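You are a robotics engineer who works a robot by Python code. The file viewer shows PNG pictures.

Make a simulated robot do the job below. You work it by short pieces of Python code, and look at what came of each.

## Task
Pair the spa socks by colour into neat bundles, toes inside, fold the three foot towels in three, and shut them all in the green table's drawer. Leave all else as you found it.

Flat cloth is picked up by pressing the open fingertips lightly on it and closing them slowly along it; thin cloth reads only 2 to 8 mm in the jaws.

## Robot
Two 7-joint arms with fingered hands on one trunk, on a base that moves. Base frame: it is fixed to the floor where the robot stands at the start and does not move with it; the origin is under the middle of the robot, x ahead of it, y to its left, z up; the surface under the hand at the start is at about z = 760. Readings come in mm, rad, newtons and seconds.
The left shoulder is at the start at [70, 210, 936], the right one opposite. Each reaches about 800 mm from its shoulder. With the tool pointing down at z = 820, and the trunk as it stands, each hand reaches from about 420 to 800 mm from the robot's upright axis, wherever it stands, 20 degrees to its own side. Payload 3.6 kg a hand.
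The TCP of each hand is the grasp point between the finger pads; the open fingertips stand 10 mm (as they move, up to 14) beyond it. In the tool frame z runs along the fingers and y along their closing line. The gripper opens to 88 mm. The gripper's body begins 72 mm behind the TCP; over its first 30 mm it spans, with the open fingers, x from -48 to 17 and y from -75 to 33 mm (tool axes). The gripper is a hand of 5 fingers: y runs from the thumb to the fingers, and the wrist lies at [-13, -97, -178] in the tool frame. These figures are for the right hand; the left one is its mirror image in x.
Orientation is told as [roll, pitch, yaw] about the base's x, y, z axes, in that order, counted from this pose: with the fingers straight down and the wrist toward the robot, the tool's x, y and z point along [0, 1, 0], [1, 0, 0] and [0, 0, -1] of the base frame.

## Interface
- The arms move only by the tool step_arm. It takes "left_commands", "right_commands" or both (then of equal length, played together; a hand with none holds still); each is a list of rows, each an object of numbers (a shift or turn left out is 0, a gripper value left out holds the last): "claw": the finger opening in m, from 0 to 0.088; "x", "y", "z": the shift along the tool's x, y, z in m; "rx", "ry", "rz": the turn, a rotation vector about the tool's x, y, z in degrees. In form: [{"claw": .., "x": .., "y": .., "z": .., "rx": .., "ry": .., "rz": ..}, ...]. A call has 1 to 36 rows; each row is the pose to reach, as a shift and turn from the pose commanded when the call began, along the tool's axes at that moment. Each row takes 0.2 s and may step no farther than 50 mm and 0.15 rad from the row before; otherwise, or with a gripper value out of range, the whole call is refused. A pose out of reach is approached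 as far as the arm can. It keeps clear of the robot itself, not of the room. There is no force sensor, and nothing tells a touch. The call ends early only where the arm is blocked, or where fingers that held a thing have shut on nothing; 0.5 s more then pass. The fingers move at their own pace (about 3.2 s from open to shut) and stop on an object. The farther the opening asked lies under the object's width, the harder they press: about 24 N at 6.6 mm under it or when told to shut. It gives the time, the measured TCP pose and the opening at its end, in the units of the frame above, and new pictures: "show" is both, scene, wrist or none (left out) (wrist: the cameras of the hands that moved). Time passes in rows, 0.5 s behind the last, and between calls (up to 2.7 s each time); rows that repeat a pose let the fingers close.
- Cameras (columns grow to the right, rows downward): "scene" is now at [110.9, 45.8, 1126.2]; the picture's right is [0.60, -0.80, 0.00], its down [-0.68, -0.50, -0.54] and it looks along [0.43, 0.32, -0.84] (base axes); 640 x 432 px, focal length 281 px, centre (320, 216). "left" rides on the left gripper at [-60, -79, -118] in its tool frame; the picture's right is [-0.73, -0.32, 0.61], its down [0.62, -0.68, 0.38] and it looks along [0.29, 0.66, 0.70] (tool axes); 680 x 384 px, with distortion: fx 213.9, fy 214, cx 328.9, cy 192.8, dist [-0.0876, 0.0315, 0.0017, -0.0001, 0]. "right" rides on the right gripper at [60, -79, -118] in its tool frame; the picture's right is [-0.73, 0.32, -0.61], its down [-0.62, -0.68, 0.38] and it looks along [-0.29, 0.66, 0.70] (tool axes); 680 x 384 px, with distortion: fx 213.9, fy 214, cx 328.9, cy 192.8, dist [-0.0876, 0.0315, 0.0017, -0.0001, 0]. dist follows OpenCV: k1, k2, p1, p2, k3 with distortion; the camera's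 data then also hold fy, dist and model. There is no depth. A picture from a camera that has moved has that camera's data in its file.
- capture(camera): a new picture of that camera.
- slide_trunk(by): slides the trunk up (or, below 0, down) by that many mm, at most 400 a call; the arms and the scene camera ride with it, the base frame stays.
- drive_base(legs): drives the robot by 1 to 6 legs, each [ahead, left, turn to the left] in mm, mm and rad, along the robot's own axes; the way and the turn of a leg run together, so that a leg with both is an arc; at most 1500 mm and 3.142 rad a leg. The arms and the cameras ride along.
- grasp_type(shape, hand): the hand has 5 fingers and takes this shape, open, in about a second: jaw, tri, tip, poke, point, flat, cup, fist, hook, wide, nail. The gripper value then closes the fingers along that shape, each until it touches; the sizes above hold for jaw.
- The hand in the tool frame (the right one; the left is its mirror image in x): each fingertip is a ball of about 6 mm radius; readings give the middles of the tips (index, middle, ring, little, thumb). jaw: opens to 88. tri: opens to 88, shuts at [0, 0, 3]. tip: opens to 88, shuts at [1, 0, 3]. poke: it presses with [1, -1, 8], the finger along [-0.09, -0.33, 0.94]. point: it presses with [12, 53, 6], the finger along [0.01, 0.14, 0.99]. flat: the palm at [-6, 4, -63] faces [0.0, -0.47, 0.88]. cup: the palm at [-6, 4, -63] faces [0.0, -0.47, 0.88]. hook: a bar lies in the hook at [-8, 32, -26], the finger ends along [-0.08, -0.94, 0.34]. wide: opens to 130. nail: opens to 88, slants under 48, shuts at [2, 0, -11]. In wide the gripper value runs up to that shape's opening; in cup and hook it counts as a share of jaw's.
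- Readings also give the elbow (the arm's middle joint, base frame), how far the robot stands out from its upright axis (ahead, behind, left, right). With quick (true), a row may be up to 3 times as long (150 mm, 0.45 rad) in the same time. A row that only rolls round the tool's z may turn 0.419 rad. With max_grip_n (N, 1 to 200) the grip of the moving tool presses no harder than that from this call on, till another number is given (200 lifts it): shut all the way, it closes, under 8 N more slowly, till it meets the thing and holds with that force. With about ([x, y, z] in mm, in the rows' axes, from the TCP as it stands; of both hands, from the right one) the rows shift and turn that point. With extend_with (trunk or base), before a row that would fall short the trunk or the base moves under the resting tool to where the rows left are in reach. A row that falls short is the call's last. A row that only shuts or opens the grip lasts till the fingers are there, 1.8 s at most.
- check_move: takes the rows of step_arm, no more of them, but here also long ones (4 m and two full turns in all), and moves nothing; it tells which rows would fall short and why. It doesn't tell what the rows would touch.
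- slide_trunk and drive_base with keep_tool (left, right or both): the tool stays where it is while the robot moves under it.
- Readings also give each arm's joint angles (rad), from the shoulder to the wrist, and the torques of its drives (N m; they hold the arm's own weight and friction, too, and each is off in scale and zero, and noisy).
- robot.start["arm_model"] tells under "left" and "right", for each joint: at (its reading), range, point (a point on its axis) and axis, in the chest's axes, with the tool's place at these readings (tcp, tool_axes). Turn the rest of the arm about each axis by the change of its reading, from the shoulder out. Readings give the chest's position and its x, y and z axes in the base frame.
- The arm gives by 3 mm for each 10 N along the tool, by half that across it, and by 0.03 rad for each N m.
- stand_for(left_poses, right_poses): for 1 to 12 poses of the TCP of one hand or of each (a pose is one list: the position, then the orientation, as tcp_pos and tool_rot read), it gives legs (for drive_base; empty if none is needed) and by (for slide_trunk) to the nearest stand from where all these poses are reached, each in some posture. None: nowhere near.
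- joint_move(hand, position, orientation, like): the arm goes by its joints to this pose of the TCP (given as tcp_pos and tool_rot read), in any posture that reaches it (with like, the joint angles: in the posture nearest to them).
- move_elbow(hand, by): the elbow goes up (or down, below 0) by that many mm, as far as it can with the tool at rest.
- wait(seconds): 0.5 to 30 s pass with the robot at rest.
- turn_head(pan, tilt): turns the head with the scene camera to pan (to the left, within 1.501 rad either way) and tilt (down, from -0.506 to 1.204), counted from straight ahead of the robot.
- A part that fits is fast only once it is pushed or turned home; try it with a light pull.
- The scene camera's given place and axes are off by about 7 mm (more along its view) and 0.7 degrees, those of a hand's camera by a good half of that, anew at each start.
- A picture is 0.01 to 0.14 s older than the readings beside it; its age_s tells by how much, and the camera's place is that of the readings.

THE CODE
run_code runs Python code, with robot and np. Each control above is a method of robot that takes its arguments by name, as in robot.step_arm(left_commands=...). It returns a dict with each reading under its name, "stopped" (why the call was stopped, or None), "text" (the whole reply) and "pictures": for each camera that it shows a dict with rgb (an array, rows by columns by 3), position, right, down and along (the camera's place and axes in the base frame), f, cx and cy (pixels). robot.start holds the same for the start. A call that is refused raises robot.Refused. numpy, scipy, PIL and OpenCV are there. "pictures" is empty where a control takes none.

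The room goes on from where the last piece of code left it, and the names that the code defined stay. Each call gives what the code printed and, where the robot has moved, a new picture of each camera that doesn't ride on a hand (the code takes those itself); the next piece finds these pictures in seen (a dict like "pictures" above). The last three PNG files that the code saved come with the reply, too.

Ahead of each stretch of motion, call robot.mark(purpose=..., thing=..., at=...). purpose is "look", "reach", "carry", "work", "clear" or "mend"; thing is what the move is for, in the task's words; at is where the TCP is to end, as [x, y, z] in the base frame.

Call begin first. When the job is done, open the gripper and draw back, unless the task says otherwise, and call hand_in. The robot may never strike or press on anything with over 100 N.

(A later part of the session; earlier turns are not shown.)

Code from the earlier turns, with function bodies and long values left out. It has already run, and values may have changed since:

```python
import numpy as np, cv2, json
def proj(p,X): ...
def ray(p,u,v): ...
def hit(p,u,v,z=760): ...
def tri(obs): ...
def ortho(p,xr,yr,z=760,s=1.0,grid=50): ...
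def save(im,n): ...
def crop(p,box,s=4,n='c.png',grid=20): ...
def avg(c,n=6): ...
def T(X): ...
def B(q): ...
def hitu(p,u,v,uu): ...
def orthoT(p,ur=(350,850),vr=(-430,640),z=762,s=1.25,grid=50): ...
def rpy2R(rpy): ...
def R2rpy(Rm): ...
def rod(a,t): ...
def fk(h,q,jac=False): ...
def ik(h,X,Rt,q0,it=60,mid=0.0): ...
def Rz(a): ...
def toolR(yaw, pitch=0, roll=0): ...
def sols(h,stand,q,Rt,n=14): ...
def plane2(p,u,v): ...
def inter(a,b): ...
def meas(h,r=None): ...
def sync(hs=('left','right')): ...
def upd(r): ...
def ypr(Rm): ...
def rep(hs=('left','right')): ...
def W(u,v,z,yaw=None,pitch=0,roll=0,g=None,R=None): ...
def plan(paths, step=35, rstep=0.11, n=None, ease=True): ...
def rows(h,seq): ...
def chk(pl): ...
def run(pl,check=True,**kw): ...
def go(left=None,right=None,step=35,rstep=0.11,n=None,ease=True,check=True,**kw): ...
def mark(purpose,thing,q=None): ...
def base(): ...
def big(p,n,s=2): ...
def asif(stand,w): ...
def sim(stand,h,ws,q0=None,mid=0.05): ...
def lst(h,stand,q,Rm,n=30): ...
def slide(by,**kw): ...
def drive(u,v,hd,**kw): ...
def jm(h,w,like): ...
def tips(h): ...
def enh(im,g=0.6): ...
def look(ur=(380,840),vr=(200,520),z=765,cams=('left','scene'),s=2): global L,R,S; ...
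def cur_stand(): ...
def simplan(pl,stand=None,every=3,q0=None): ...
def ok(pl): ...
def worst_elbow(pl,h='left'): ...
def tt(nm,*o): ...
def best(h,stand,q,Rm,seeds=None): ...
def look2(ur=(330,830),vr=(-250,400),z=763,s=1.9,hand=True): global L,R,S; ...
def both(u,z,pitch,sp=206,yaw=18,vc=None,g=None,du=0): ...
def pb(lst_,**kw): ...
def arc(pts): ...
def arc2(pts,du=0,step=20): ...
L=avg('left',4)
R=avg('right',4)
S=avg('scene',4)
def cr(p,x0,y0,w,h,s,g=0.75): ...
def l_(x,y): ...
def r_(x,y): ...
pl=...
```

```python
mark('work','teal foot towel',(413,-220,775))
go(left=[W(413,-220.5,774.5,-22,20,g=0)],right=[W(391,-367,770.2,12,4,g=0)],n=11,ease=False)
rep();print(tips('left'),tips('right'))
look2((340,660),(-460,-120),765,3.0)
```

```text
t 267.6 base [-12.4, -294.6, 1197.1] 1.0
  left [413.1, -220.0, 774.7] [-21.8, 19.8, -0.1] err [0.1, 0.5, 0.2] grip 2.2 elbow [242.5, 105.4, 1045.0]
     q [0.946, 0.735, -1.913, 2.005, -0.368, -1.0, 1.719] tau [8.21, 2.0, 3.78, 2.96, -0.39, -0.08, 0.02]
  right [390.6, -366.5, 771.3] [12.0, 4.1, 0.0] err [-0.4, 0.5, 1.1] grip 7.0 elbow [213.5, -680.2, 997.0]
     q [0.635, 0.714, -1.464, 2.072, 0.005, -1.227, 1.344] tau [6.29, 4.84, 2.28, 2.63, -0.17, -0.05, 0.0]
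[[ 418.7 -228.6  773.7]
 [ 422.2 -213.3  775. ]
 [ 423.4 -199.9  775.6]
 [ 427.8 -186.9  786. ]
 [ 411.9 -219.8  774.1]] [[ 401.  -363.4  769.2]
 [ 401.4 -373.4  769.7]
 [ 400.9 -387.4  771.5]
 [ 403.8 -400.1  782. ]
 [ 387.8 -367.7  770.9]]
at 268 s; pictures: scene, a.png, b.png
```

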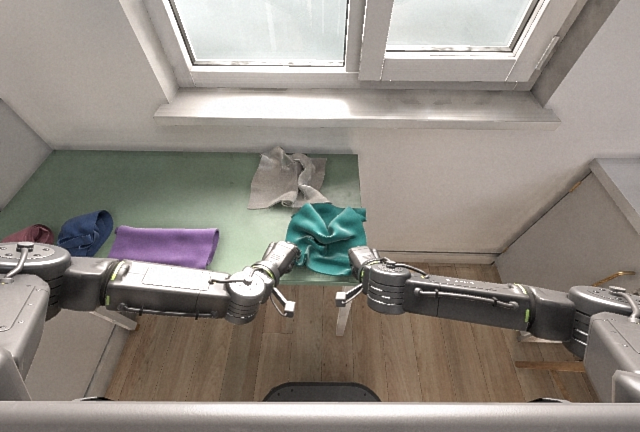

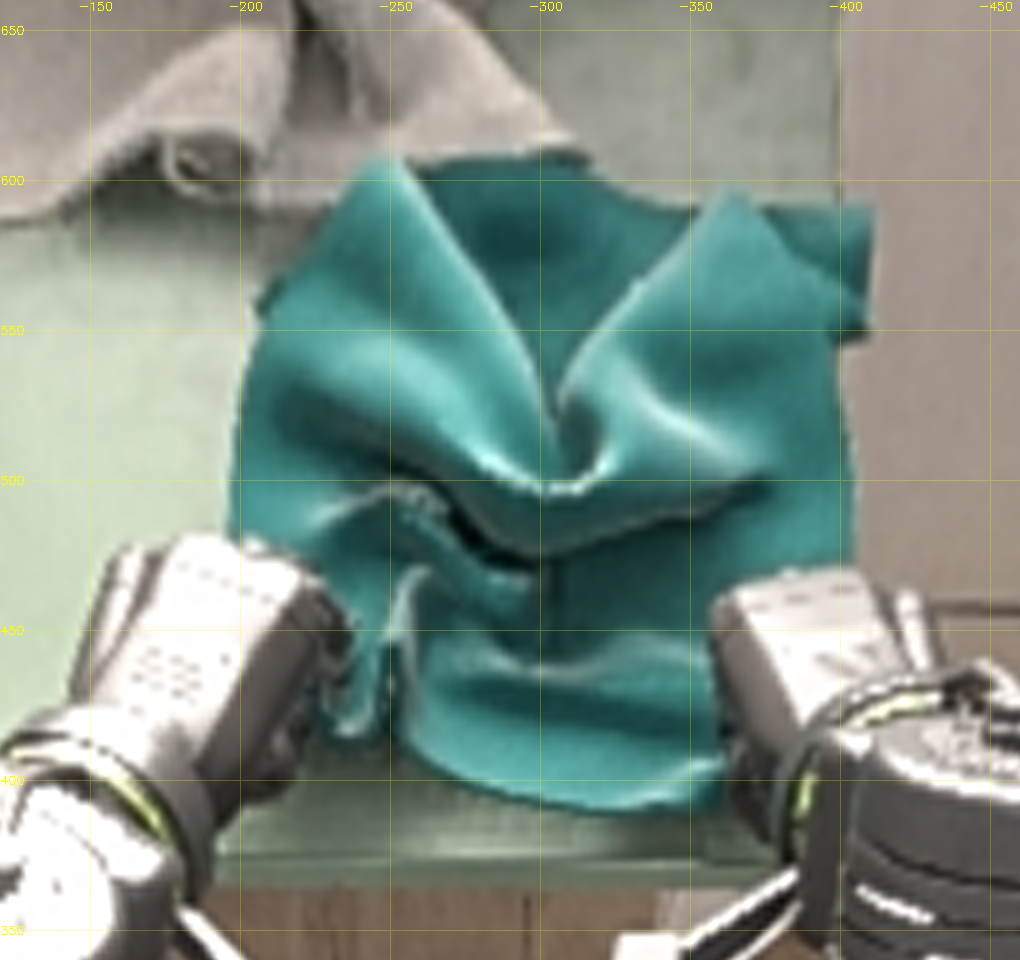

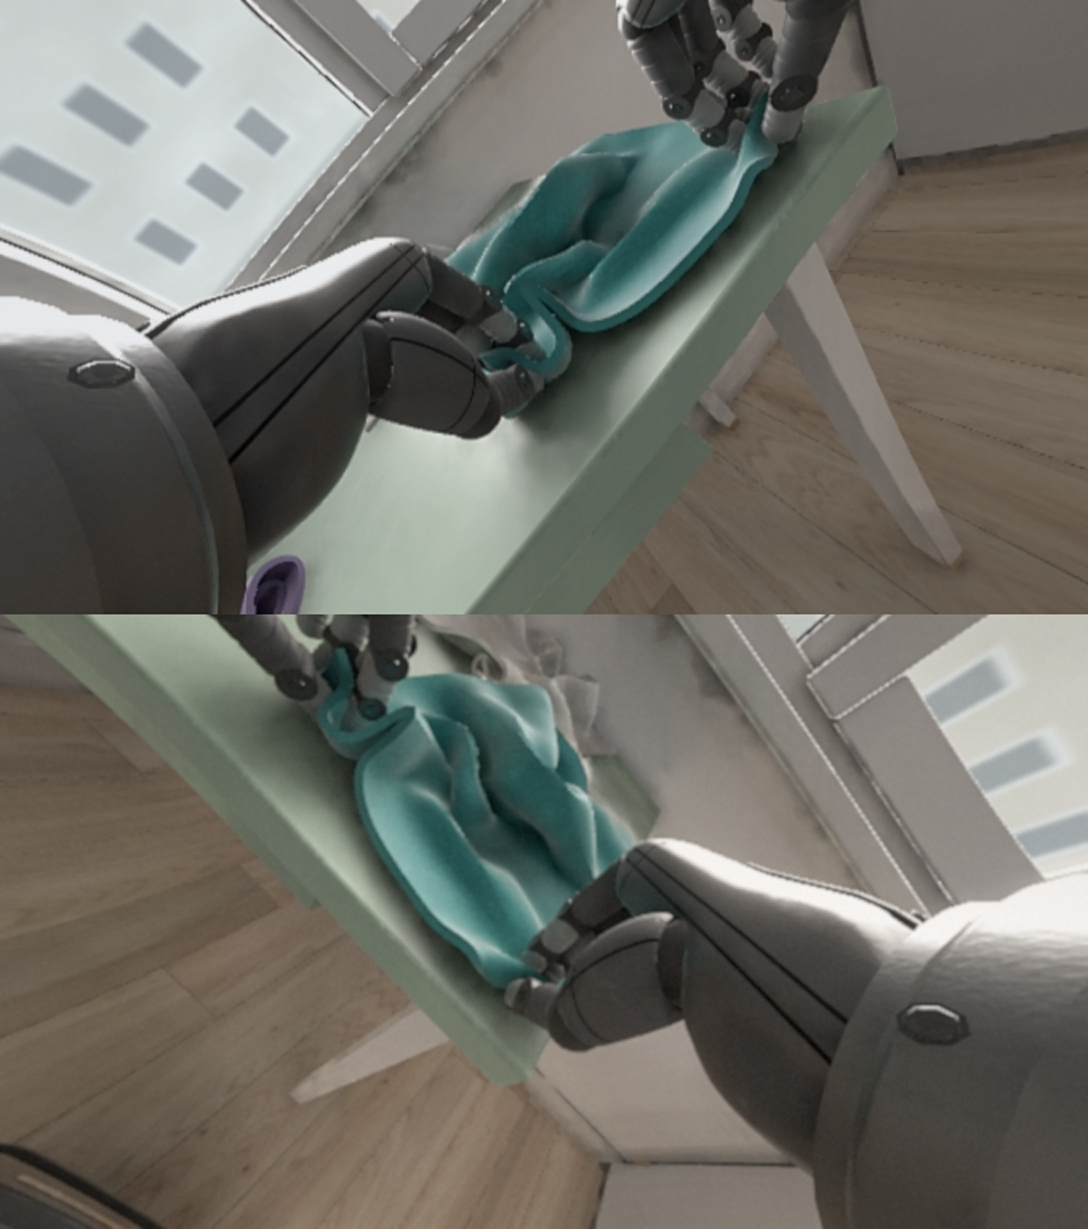

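```python
VC=-280
pl=pb([both(420,815,18,sp=175,yaw=18,vc=-288),both(450,900,28,sp=204,yaw=16)],step=26)
print(chk(pl),len(pl['left']))
mark('work','teal foot towel',(450,-178,900))
run(pl);rep()
look2((340,700),(-460,-100),765,2.6)
```

```text
every row is in reach 8
t 269.8 base [-12.4, -294.6, 1198.3] 1.0
  left [450.6, -177.8, 900.0] [-16.1, 28.0, -0.1] err [0.6, 0.2, 0.0] grip 0.0 elbow [228.3, 151.7, 1106.0]
     q [1.134, 0.944, -1.827, 2.276, -0.257, -1.084, 1.66] tau [7.8, 2.41, 4.64, 2.46, -0.62, -0.07, 0.05]
  right [450.1, -381.4, 900.2] [16.2, 28.1, -0.2] err [0.1, 0.6, 0.2] grip 4.4 elbow [207.7, -719.8, 1037.0]
     q [0.7, 0.883, -1.36, 2.283, -0.243, -1.126, 1.367] tau [6.79, 5.78, 3.93, 3.51, -0.99, 0.22, 0.04]
at 270 s; pictures: scene, a.png, b.png
```

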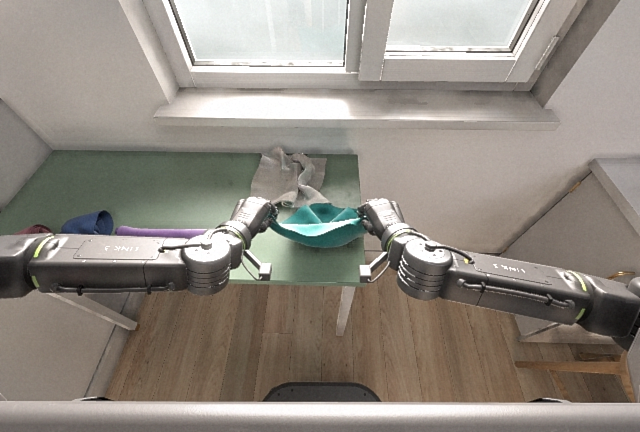

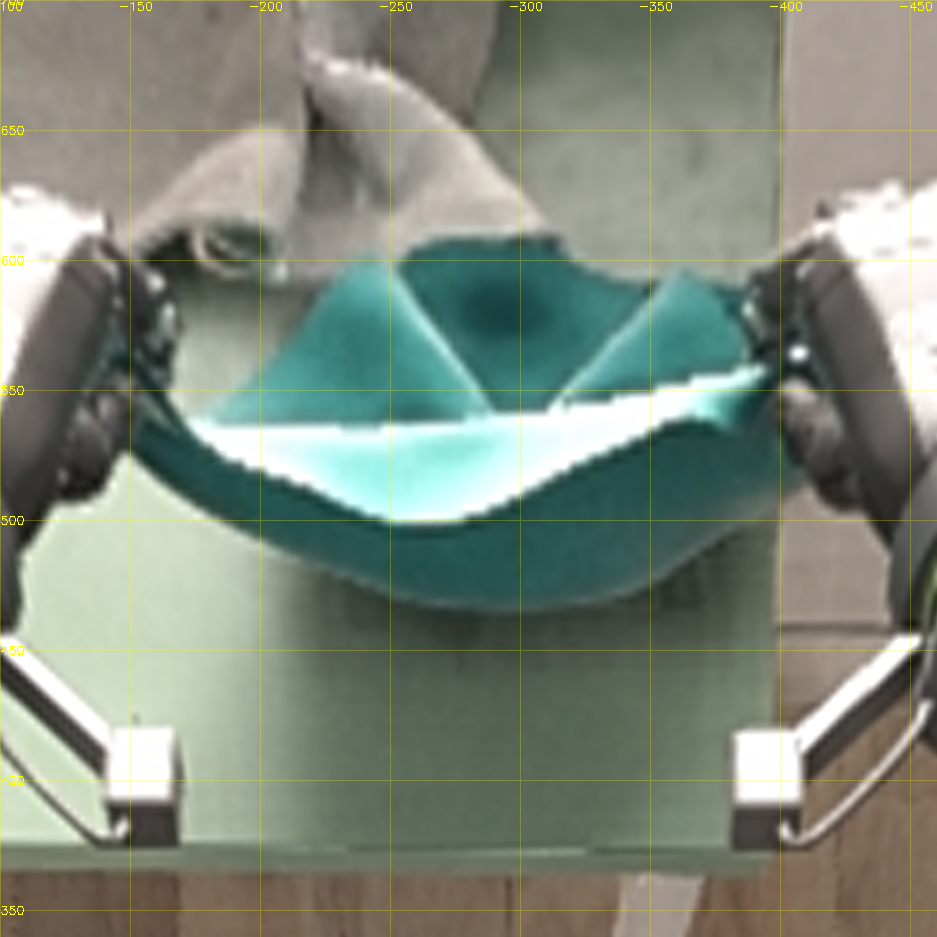

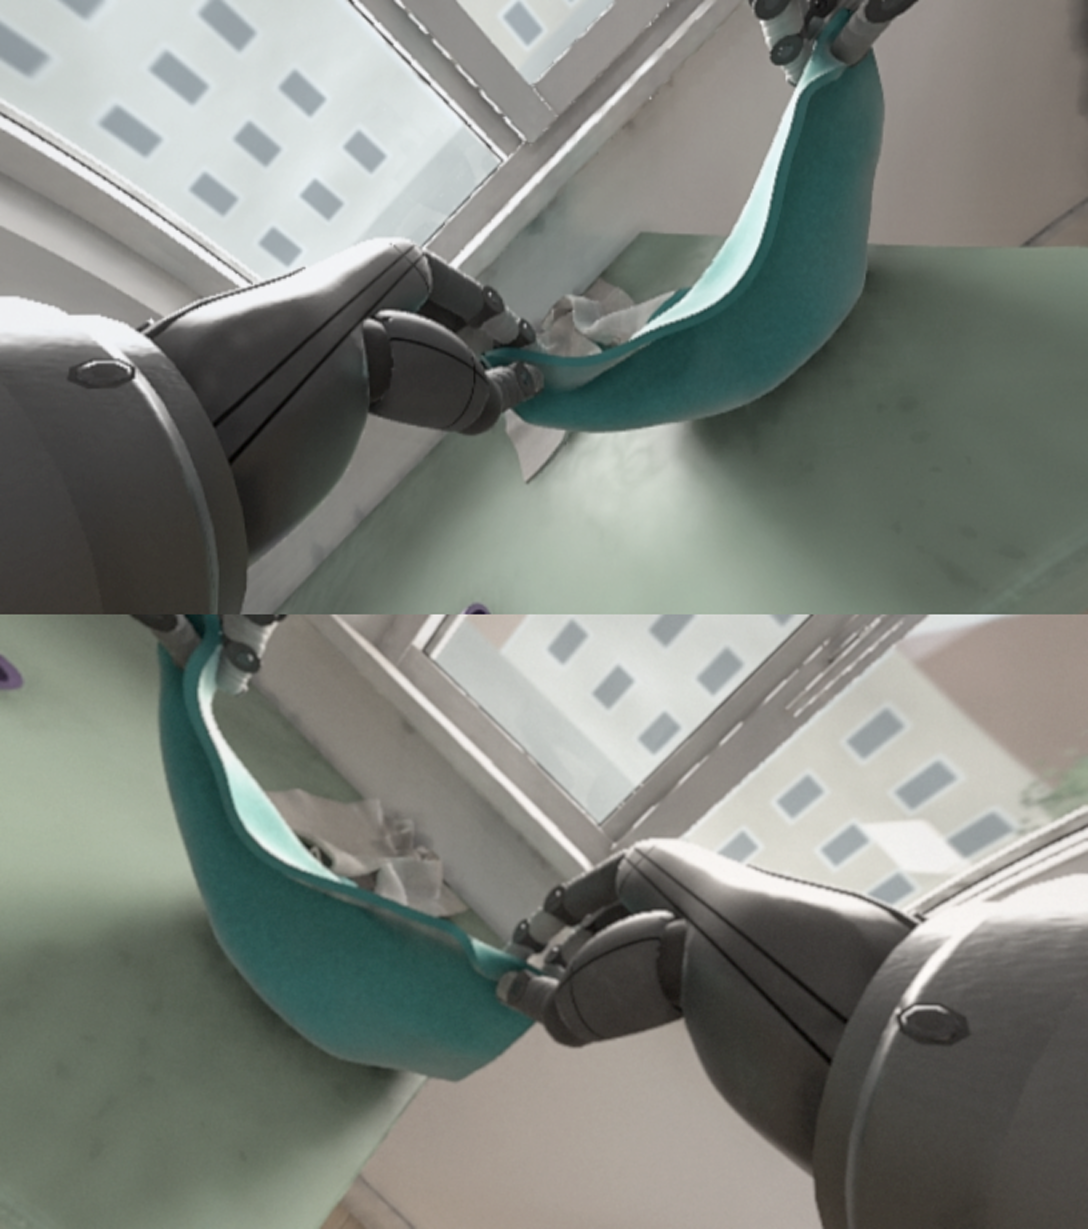

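```python
pl=pb([both(500,1030,42,sp=214,yaw=16),both(550,1170,52,sp=216,yaw=16)],step=30)
print(chk(pl),len(pl['left']));simplan(pl,every=4)
mark('carry','teal foot towel',(550,-172,1170))
run(pl);rep()
look2((340,830),(-460,300),765,1.6);big(S,'c.png')
```

```text
every row is in reach 12
    left [454.0, -178.0, 909.0] [-16.0, 29.0, 0.0] e0 elb [229.0, 152.0, 1110.0] wr [293.0, -118.0, 1018.0] [1.14, 0.95, -1.82, 2.28, -0.25, -1.08, 1.66]
    left [492.0, -174.0, 1008.0] [-16.0, 40.0, 0.0] e0 elb [227.0, 163.0, 1143.0] wr [314.0, -110.0, 1083.0] [1.29, 1.01, -1.72, 2.34, -0.21, -1.05, 1.64]
    left [530.0, -172.0, 1114.0] [-16.0, 48.0, 0.0] e0 elb [233.0, 164.0, 1180.0] wr [345.0, -105.0, 1161.0] [1.47, 1.02, -1.61, 2.31, -0.05, -1.0, 1.58]
    left [550.0, -172.0, 1170.0] [-16.0, 52.0, -0.0] e0 elb [239.0, 161.0, 1200.0] wr [361.0, -105.0, 1203.0] [1.57, 1.0, -1.55, 2.25, 0.04, -0.96, 1.54]
    right [454.0, -382.0, 909.0] [16.0, 29.0, 0.0] e0 elb [210.0, -722.0, 1039.0] wr [293.0, -442.0, 1018.0] [0.71, 0.89, -1.35, 2.29, -0.23, -1.12, 1.37]
    right [492.0, -386.0, 1008.0] [16.0, 40.0, -0.0] e0 elb [226.0, -729.0, 1068.0] wr [314.0, -450.0, 1083.0] [0.85, 0.92, -1.24, 2.35, -0.17, -1.12, 1.34]
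    right [530.0, -388.0, 1114.0] [16.0, 48.0, 0.0] e0 elb [252.0, -726.0, 1103.0] wr [344.0, -454.0, 1161.0] [1.04, 0.9, -1.13, 2.33, -0.01, -1.1, 1.27]
    right [550.0, -388.0, 1170.0] [16.0, 52.0, 0.0] e0 elb [267.0, -720.0, 1122.0] wr [361.0, -455.0, 1203.0] [1.15, 0.88, -1.08, 2.27, 0.08, -1.08, 1.23]
t 272.9 base [-12.4, -294.6, 1197.6] 1.0
  left [550.6, -171.4, 1169.5] [-15.8, 52.1, -0.1] err [0.6, 0.6, -0.5] grip 0.0 elbow [237.7, 162.0, 1197.0]
     q [1.564, 0.997, -1.543, 2.262, 0.042, -0.969, 1.538] tau [9.76, -0.41, 5.78, -0.45, -0.64, -0.06, 0.05]
  right [550.4, -387.3, 1170.1] [15.9, 52.1, 0.2] err [0.4, 0.7, 0.1] grip 3.3 elbow [265.7, -719.8, 1121.0]
     q [1.145, 0.878, -1.068, 2.278, 0.077, -1.082, 1.227] tau [9.08, 3.68, 5.38, 1.2, -0.9, 0.29, 0.04]
at 274 s; pictures: scene, a.png, b.png, c.png
```

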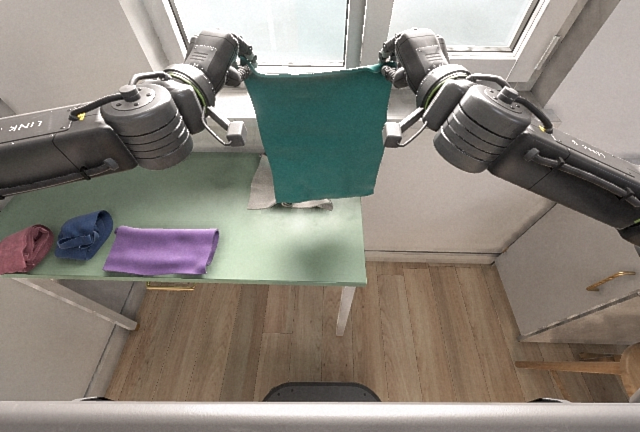

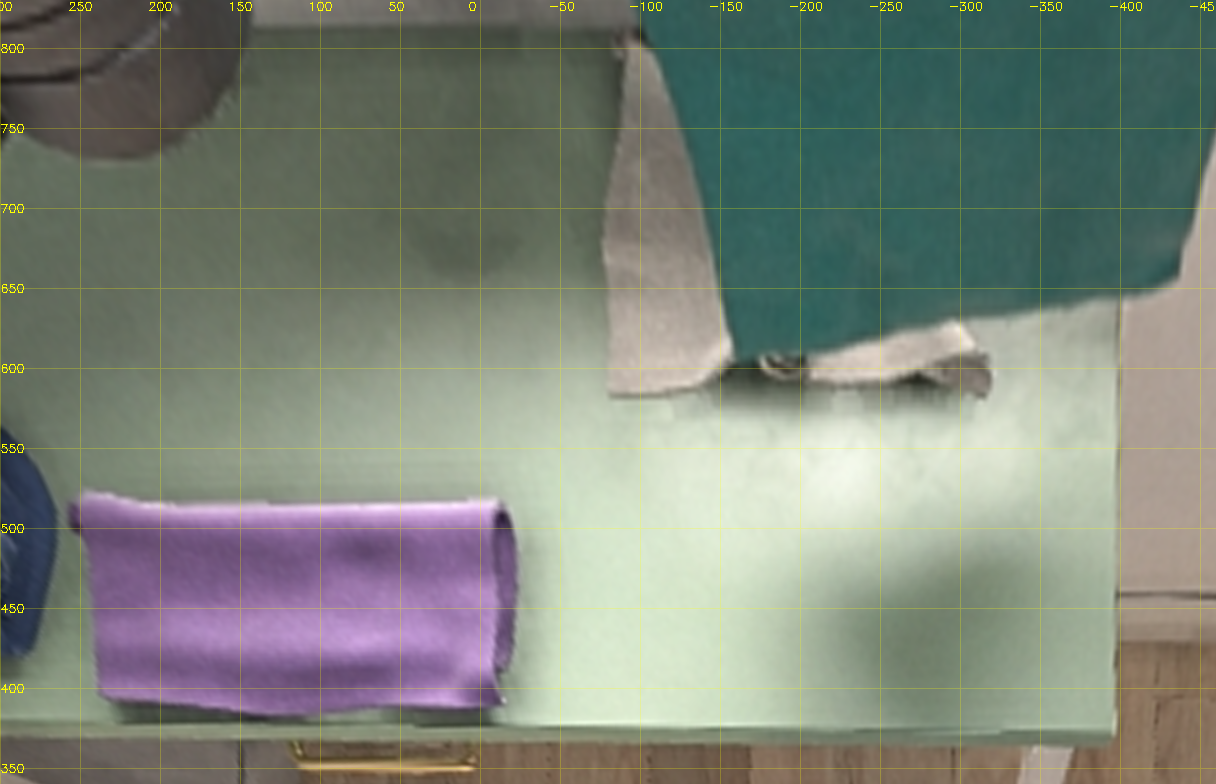

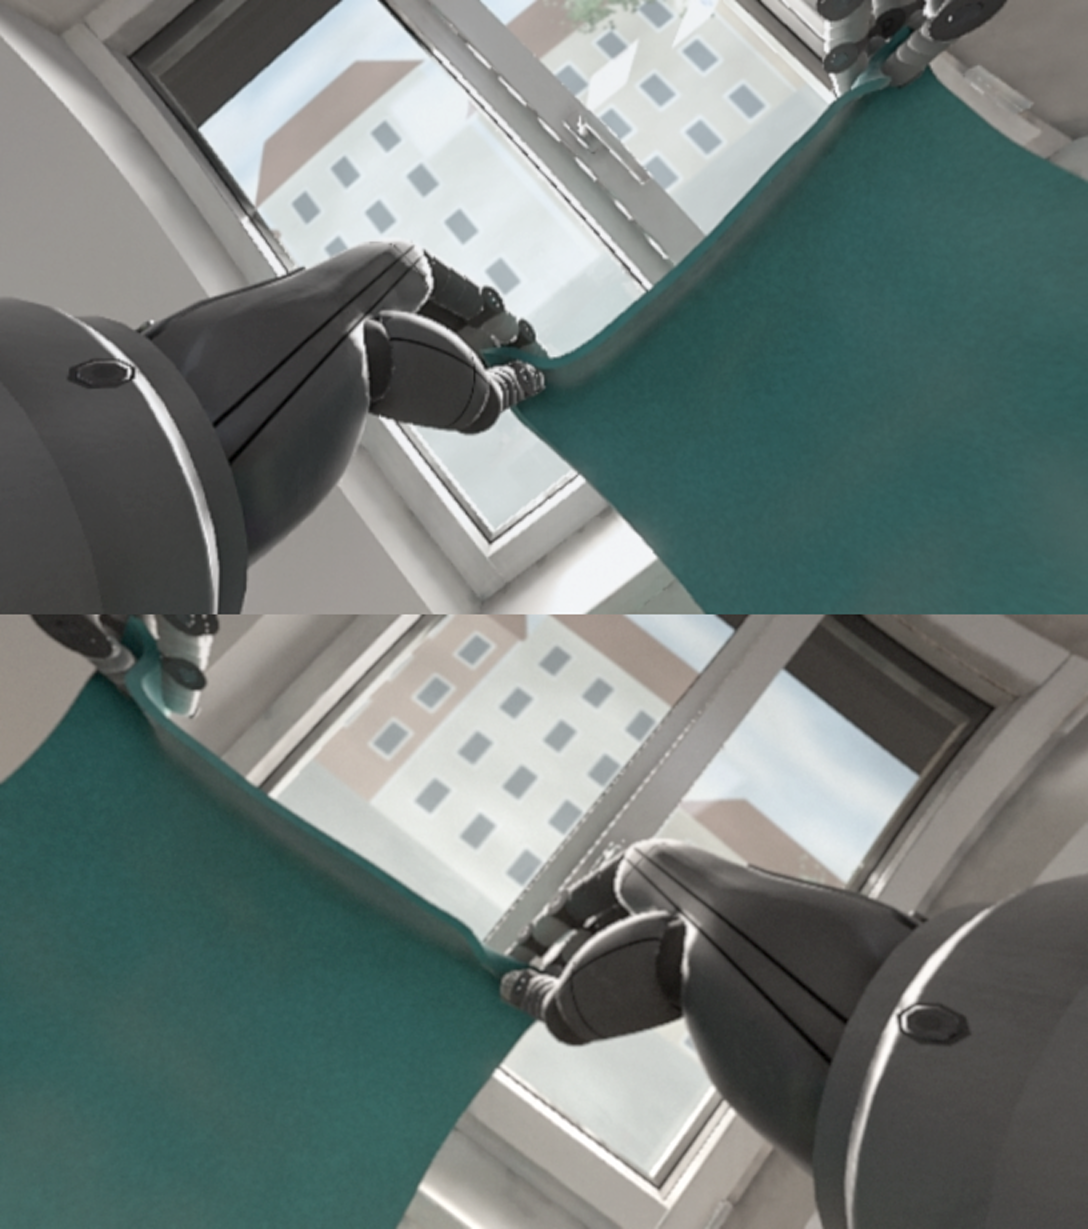

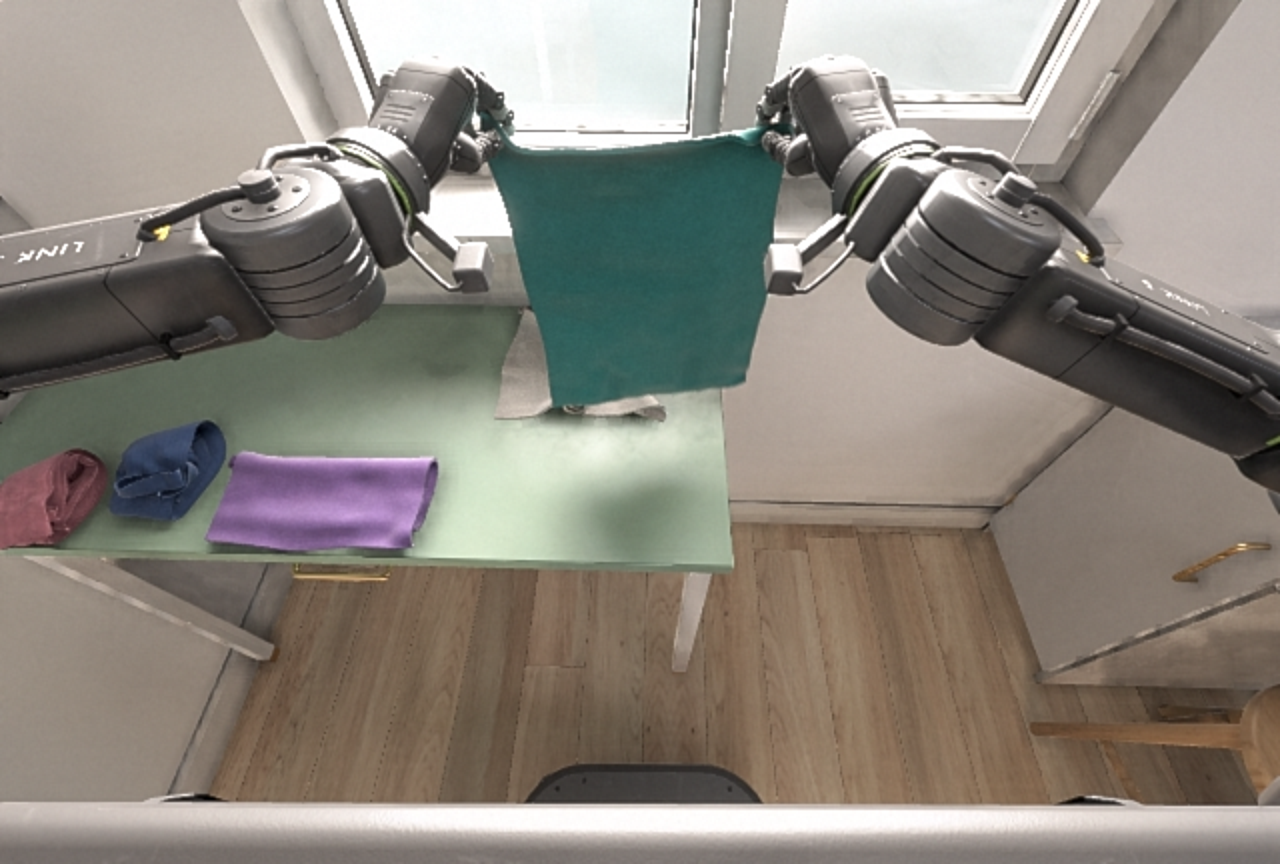

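```python
mark('carry','teal foot towel',(683,185,1170))
r=drive(120,60,0);print(r['stopped']);rep()
look2((340,830),(-300,400),765,1.6);big(S,'c.png')
```

```text
None
t 276.6 base [118.4, 63.7, 1197.6] 0.7
  left [686.4, 178.4, 1169.6] [-16.4, 52.1, -0.2] err [0.0, 0.0, 0.0] grip 0.0 elbow [377.5, 514.3, 1197.0]
     q [1.564, 0.997, -1.541, 2.262, 0.042, -0.97, 1.538] tau [9.59, -0.15, 5.75, 0.1, -0.59, -0.04, 0.04]
  right [683.6, -37.2, 1170.2] [15.5, 52.0, -0.1] err [0.0, 0.0, 0.0] grip 3.3 elbow [394.8, -367.6, 1122.0]
     q [1.147, 0.878, -1.07, 2.279, 0.082, -1.086, 1.223] tau [9.28, 3.33, 5.22, 1.22, -1.03, 0.15, 0.02]
at 277 s; pictures: scene, a.png, b.png, c.png
```

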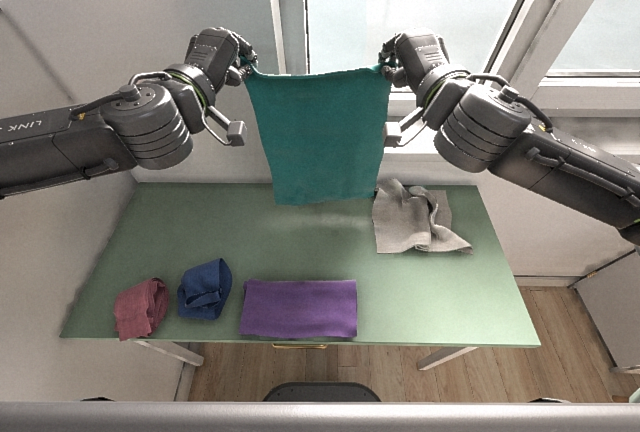

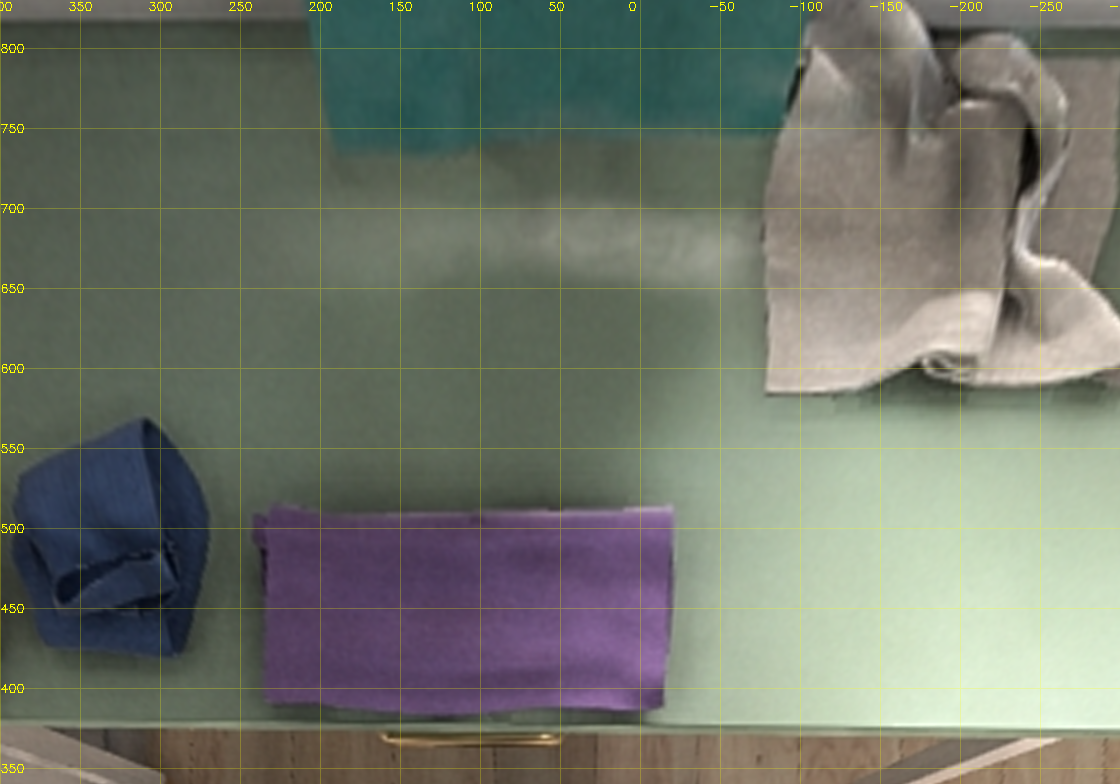

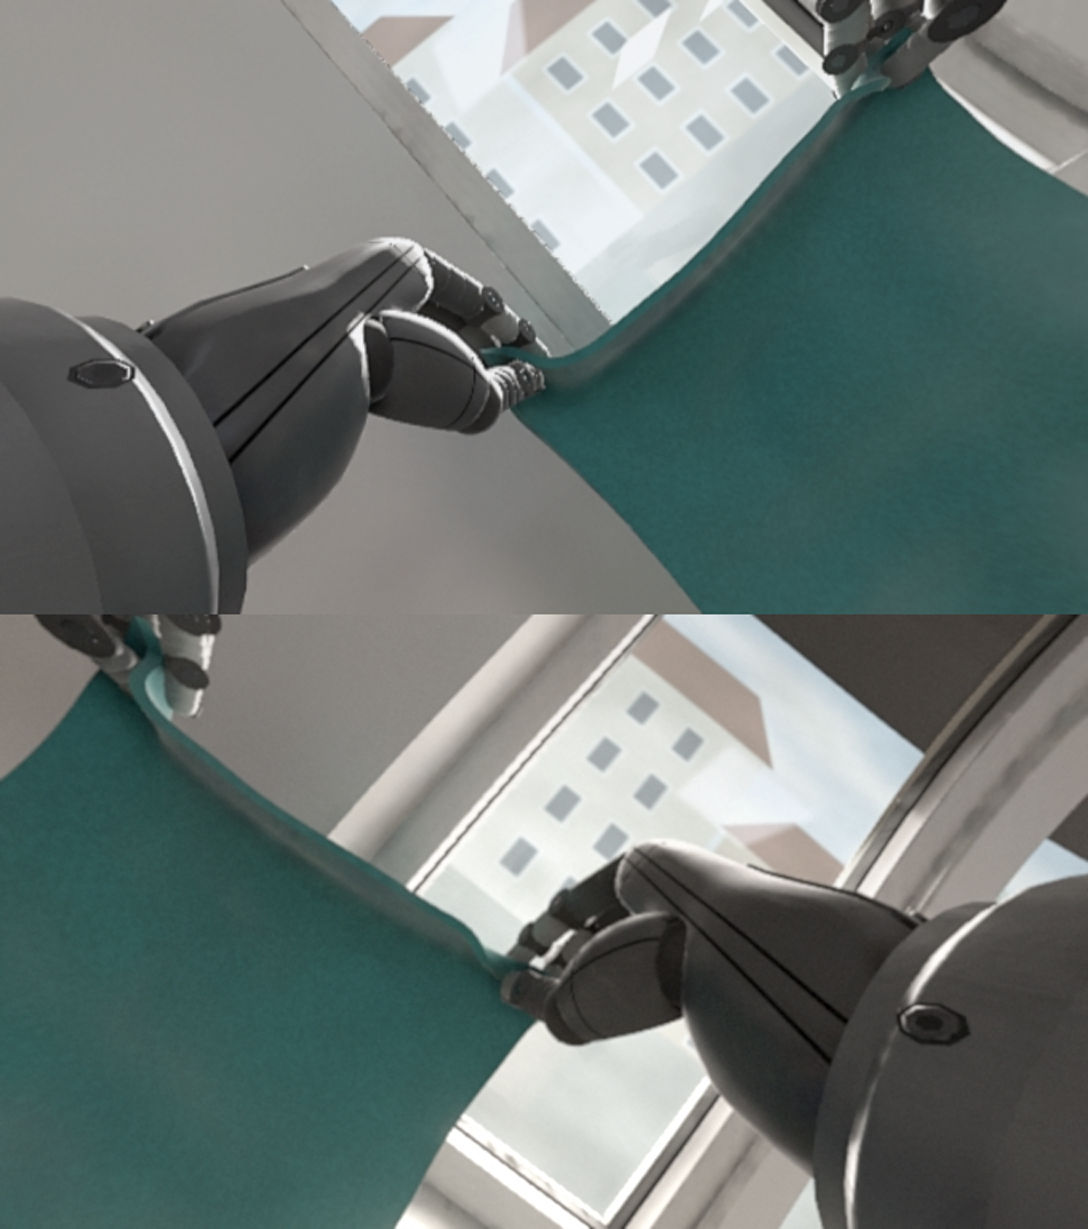

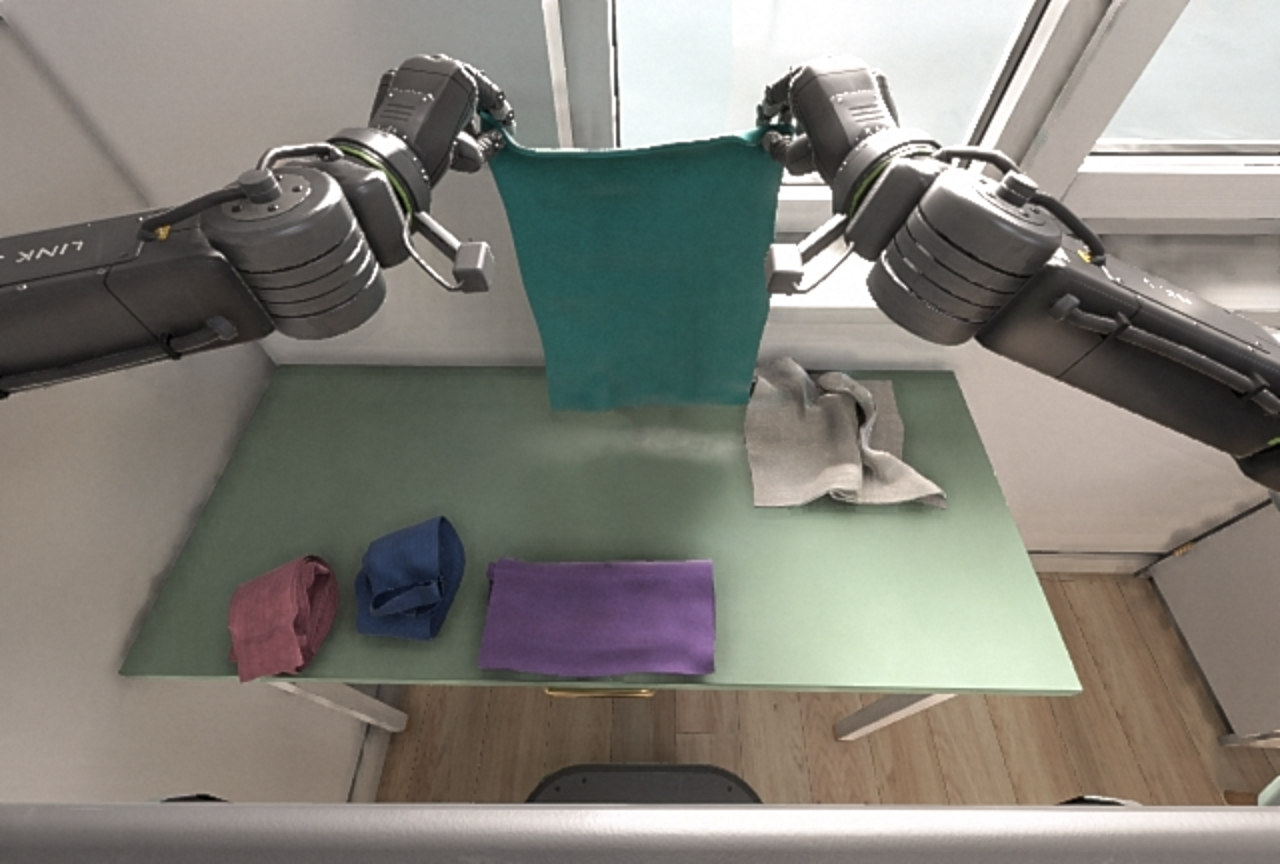

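```python
VC=105
pl1=pb([both(730,1150,50,sp=216,yaw=16,vc=95),both(750,1112,48,sp=216,yaw=16),both(742,1094,46,sp=216,yaw=16),both(705,1066,42,sp=216,yaw=16),both(620,983,26,sp=216,yaw=16),both(540,895,8,sp=216,yaw=16)],step=24)
print(worst_elbow(pl1),chk(pl1),len(pl1['left']))
mark('work','teal foot towel',(540,213,895))
run(pl1);rep()
look2((420,830),(-150,350),763,2.2)
```

```text
533 every row is in reach 19
t 284.2 base [118.4, 63.7, 1198.3] 0.7
  left [540.0, 212.4, 894.5] [-15.8, 8.1, -0.2] err [-0.0, -0.6, -0.5] grip 0.0 elbow [349.7, 528.3, 1141.0]
     q [1.272, 1.07, -1.834, 2.384, 0.272, -1.075, 1.421] tau [7.88, 2.33, 4.31, 1.42, -0.36, -0.3, -0.1]
  right [539.5, -2.8, 894.8] [16.0, 7.9, -0.1] err [-0.5, 0.2, -0.2] grip 2.6 elbow [377.0, -336.1, 1039.0]
     q [0.833, 0.75, -1.363, 2.328, 0.236, -1.41, 1.222] tau [8.06, 4.78, 4.21, 2.58, -0.79, -0.27, -0.07]
at 284 s; pictures: scene, a.png, b.png
```

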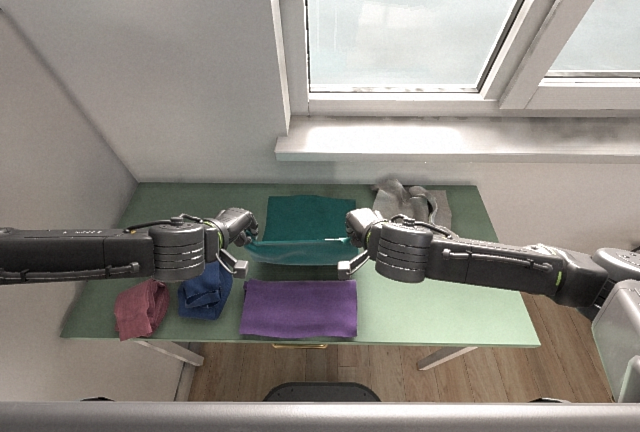

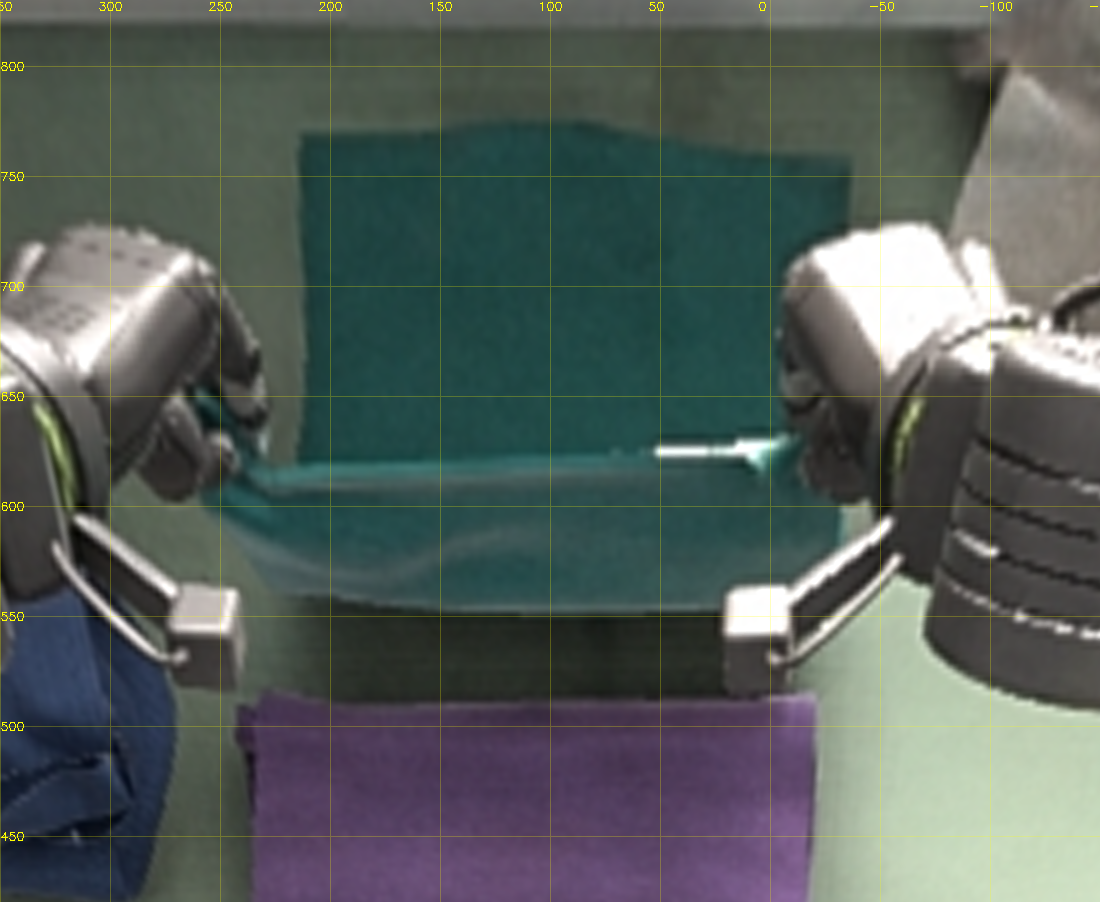

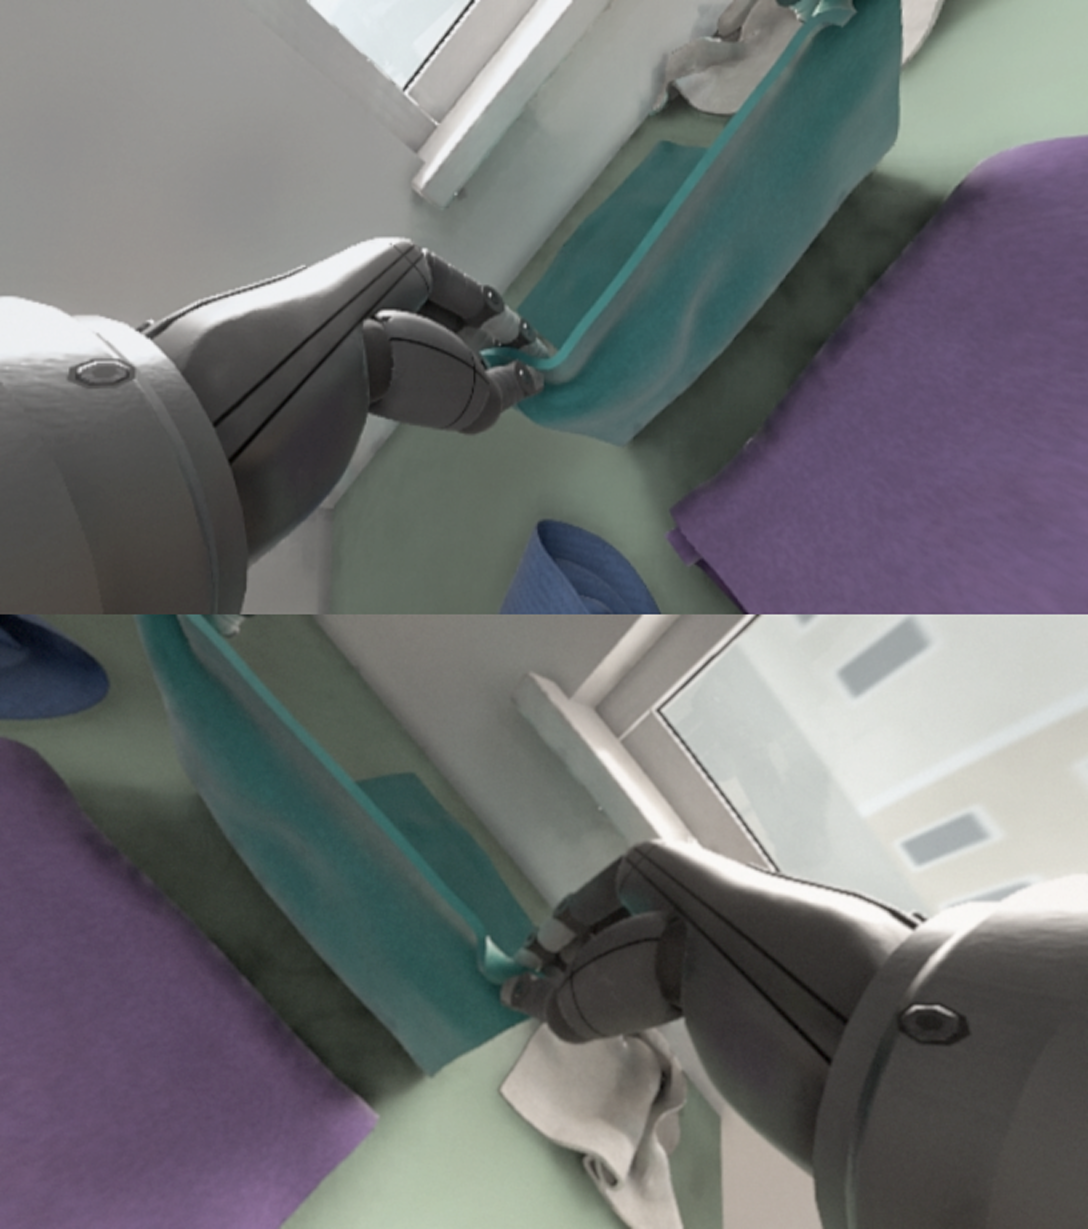

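```python
print(T(hit(*l_(662,141),764)),T(hit(*r_(414,772),764)))
VC=92
pl=arc2([(567,868,-6,215,12),(598,824,-22,214,6),(611,790,-30,214,4)],du=4,step=22)
print(worst_elbow(pl),chk(pl))
```

```text
[750.7 -39.8 764. ] [765.5 221.3 764. ]
525 every row is in reach
at 284 s; pictures: scene
```

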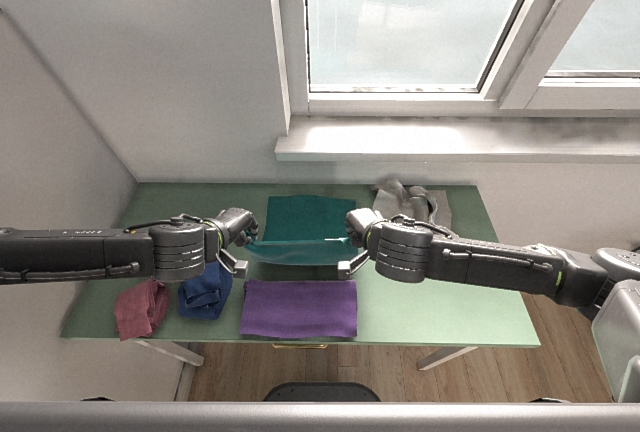

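```python
VC=93
pl=arc2([(565,868,-6,215,12),(595,824,-22,214,6),(606,790,-30,214,4)],du=3,step=22)
mark('work','teal foot towel',(609,200,790))
run(pl);rep()
look2((420,830),(-150,350),766,2.2)
```

```text
t 286.8 base [118.4, 63.7, 1196.7] 0.7
  left [609.2, 199.0, 790.3] [-4.1, -29.9, -0.1] err [0.2, -1.0, 0.3] grip 0.0 elbow [447.0, 419.7, 1118.0]
     q [1.304, 0.586, -1.838, 1.524, 1.236, -1.08, 0.988] tau [11.88, 2.42, 4.69, 0.02, -0.18, -0.23, -0.09]
  right [602.4, -14.1, 790.6] [4.3, -29.9, 0.0] err [-0.6, -0.1, 0.6] grip 2.2 elbow [457.5, -261.1, 1089.0]
     q [1.199, 0.471, -1.689, 1.504, 1.129, -1.21, 1.072] tau [10.83, 2.27, 4.33, 0.73, -0.55, -0.26, -0.08]
at 287 s; pictures: scene, a.png, b.png
```

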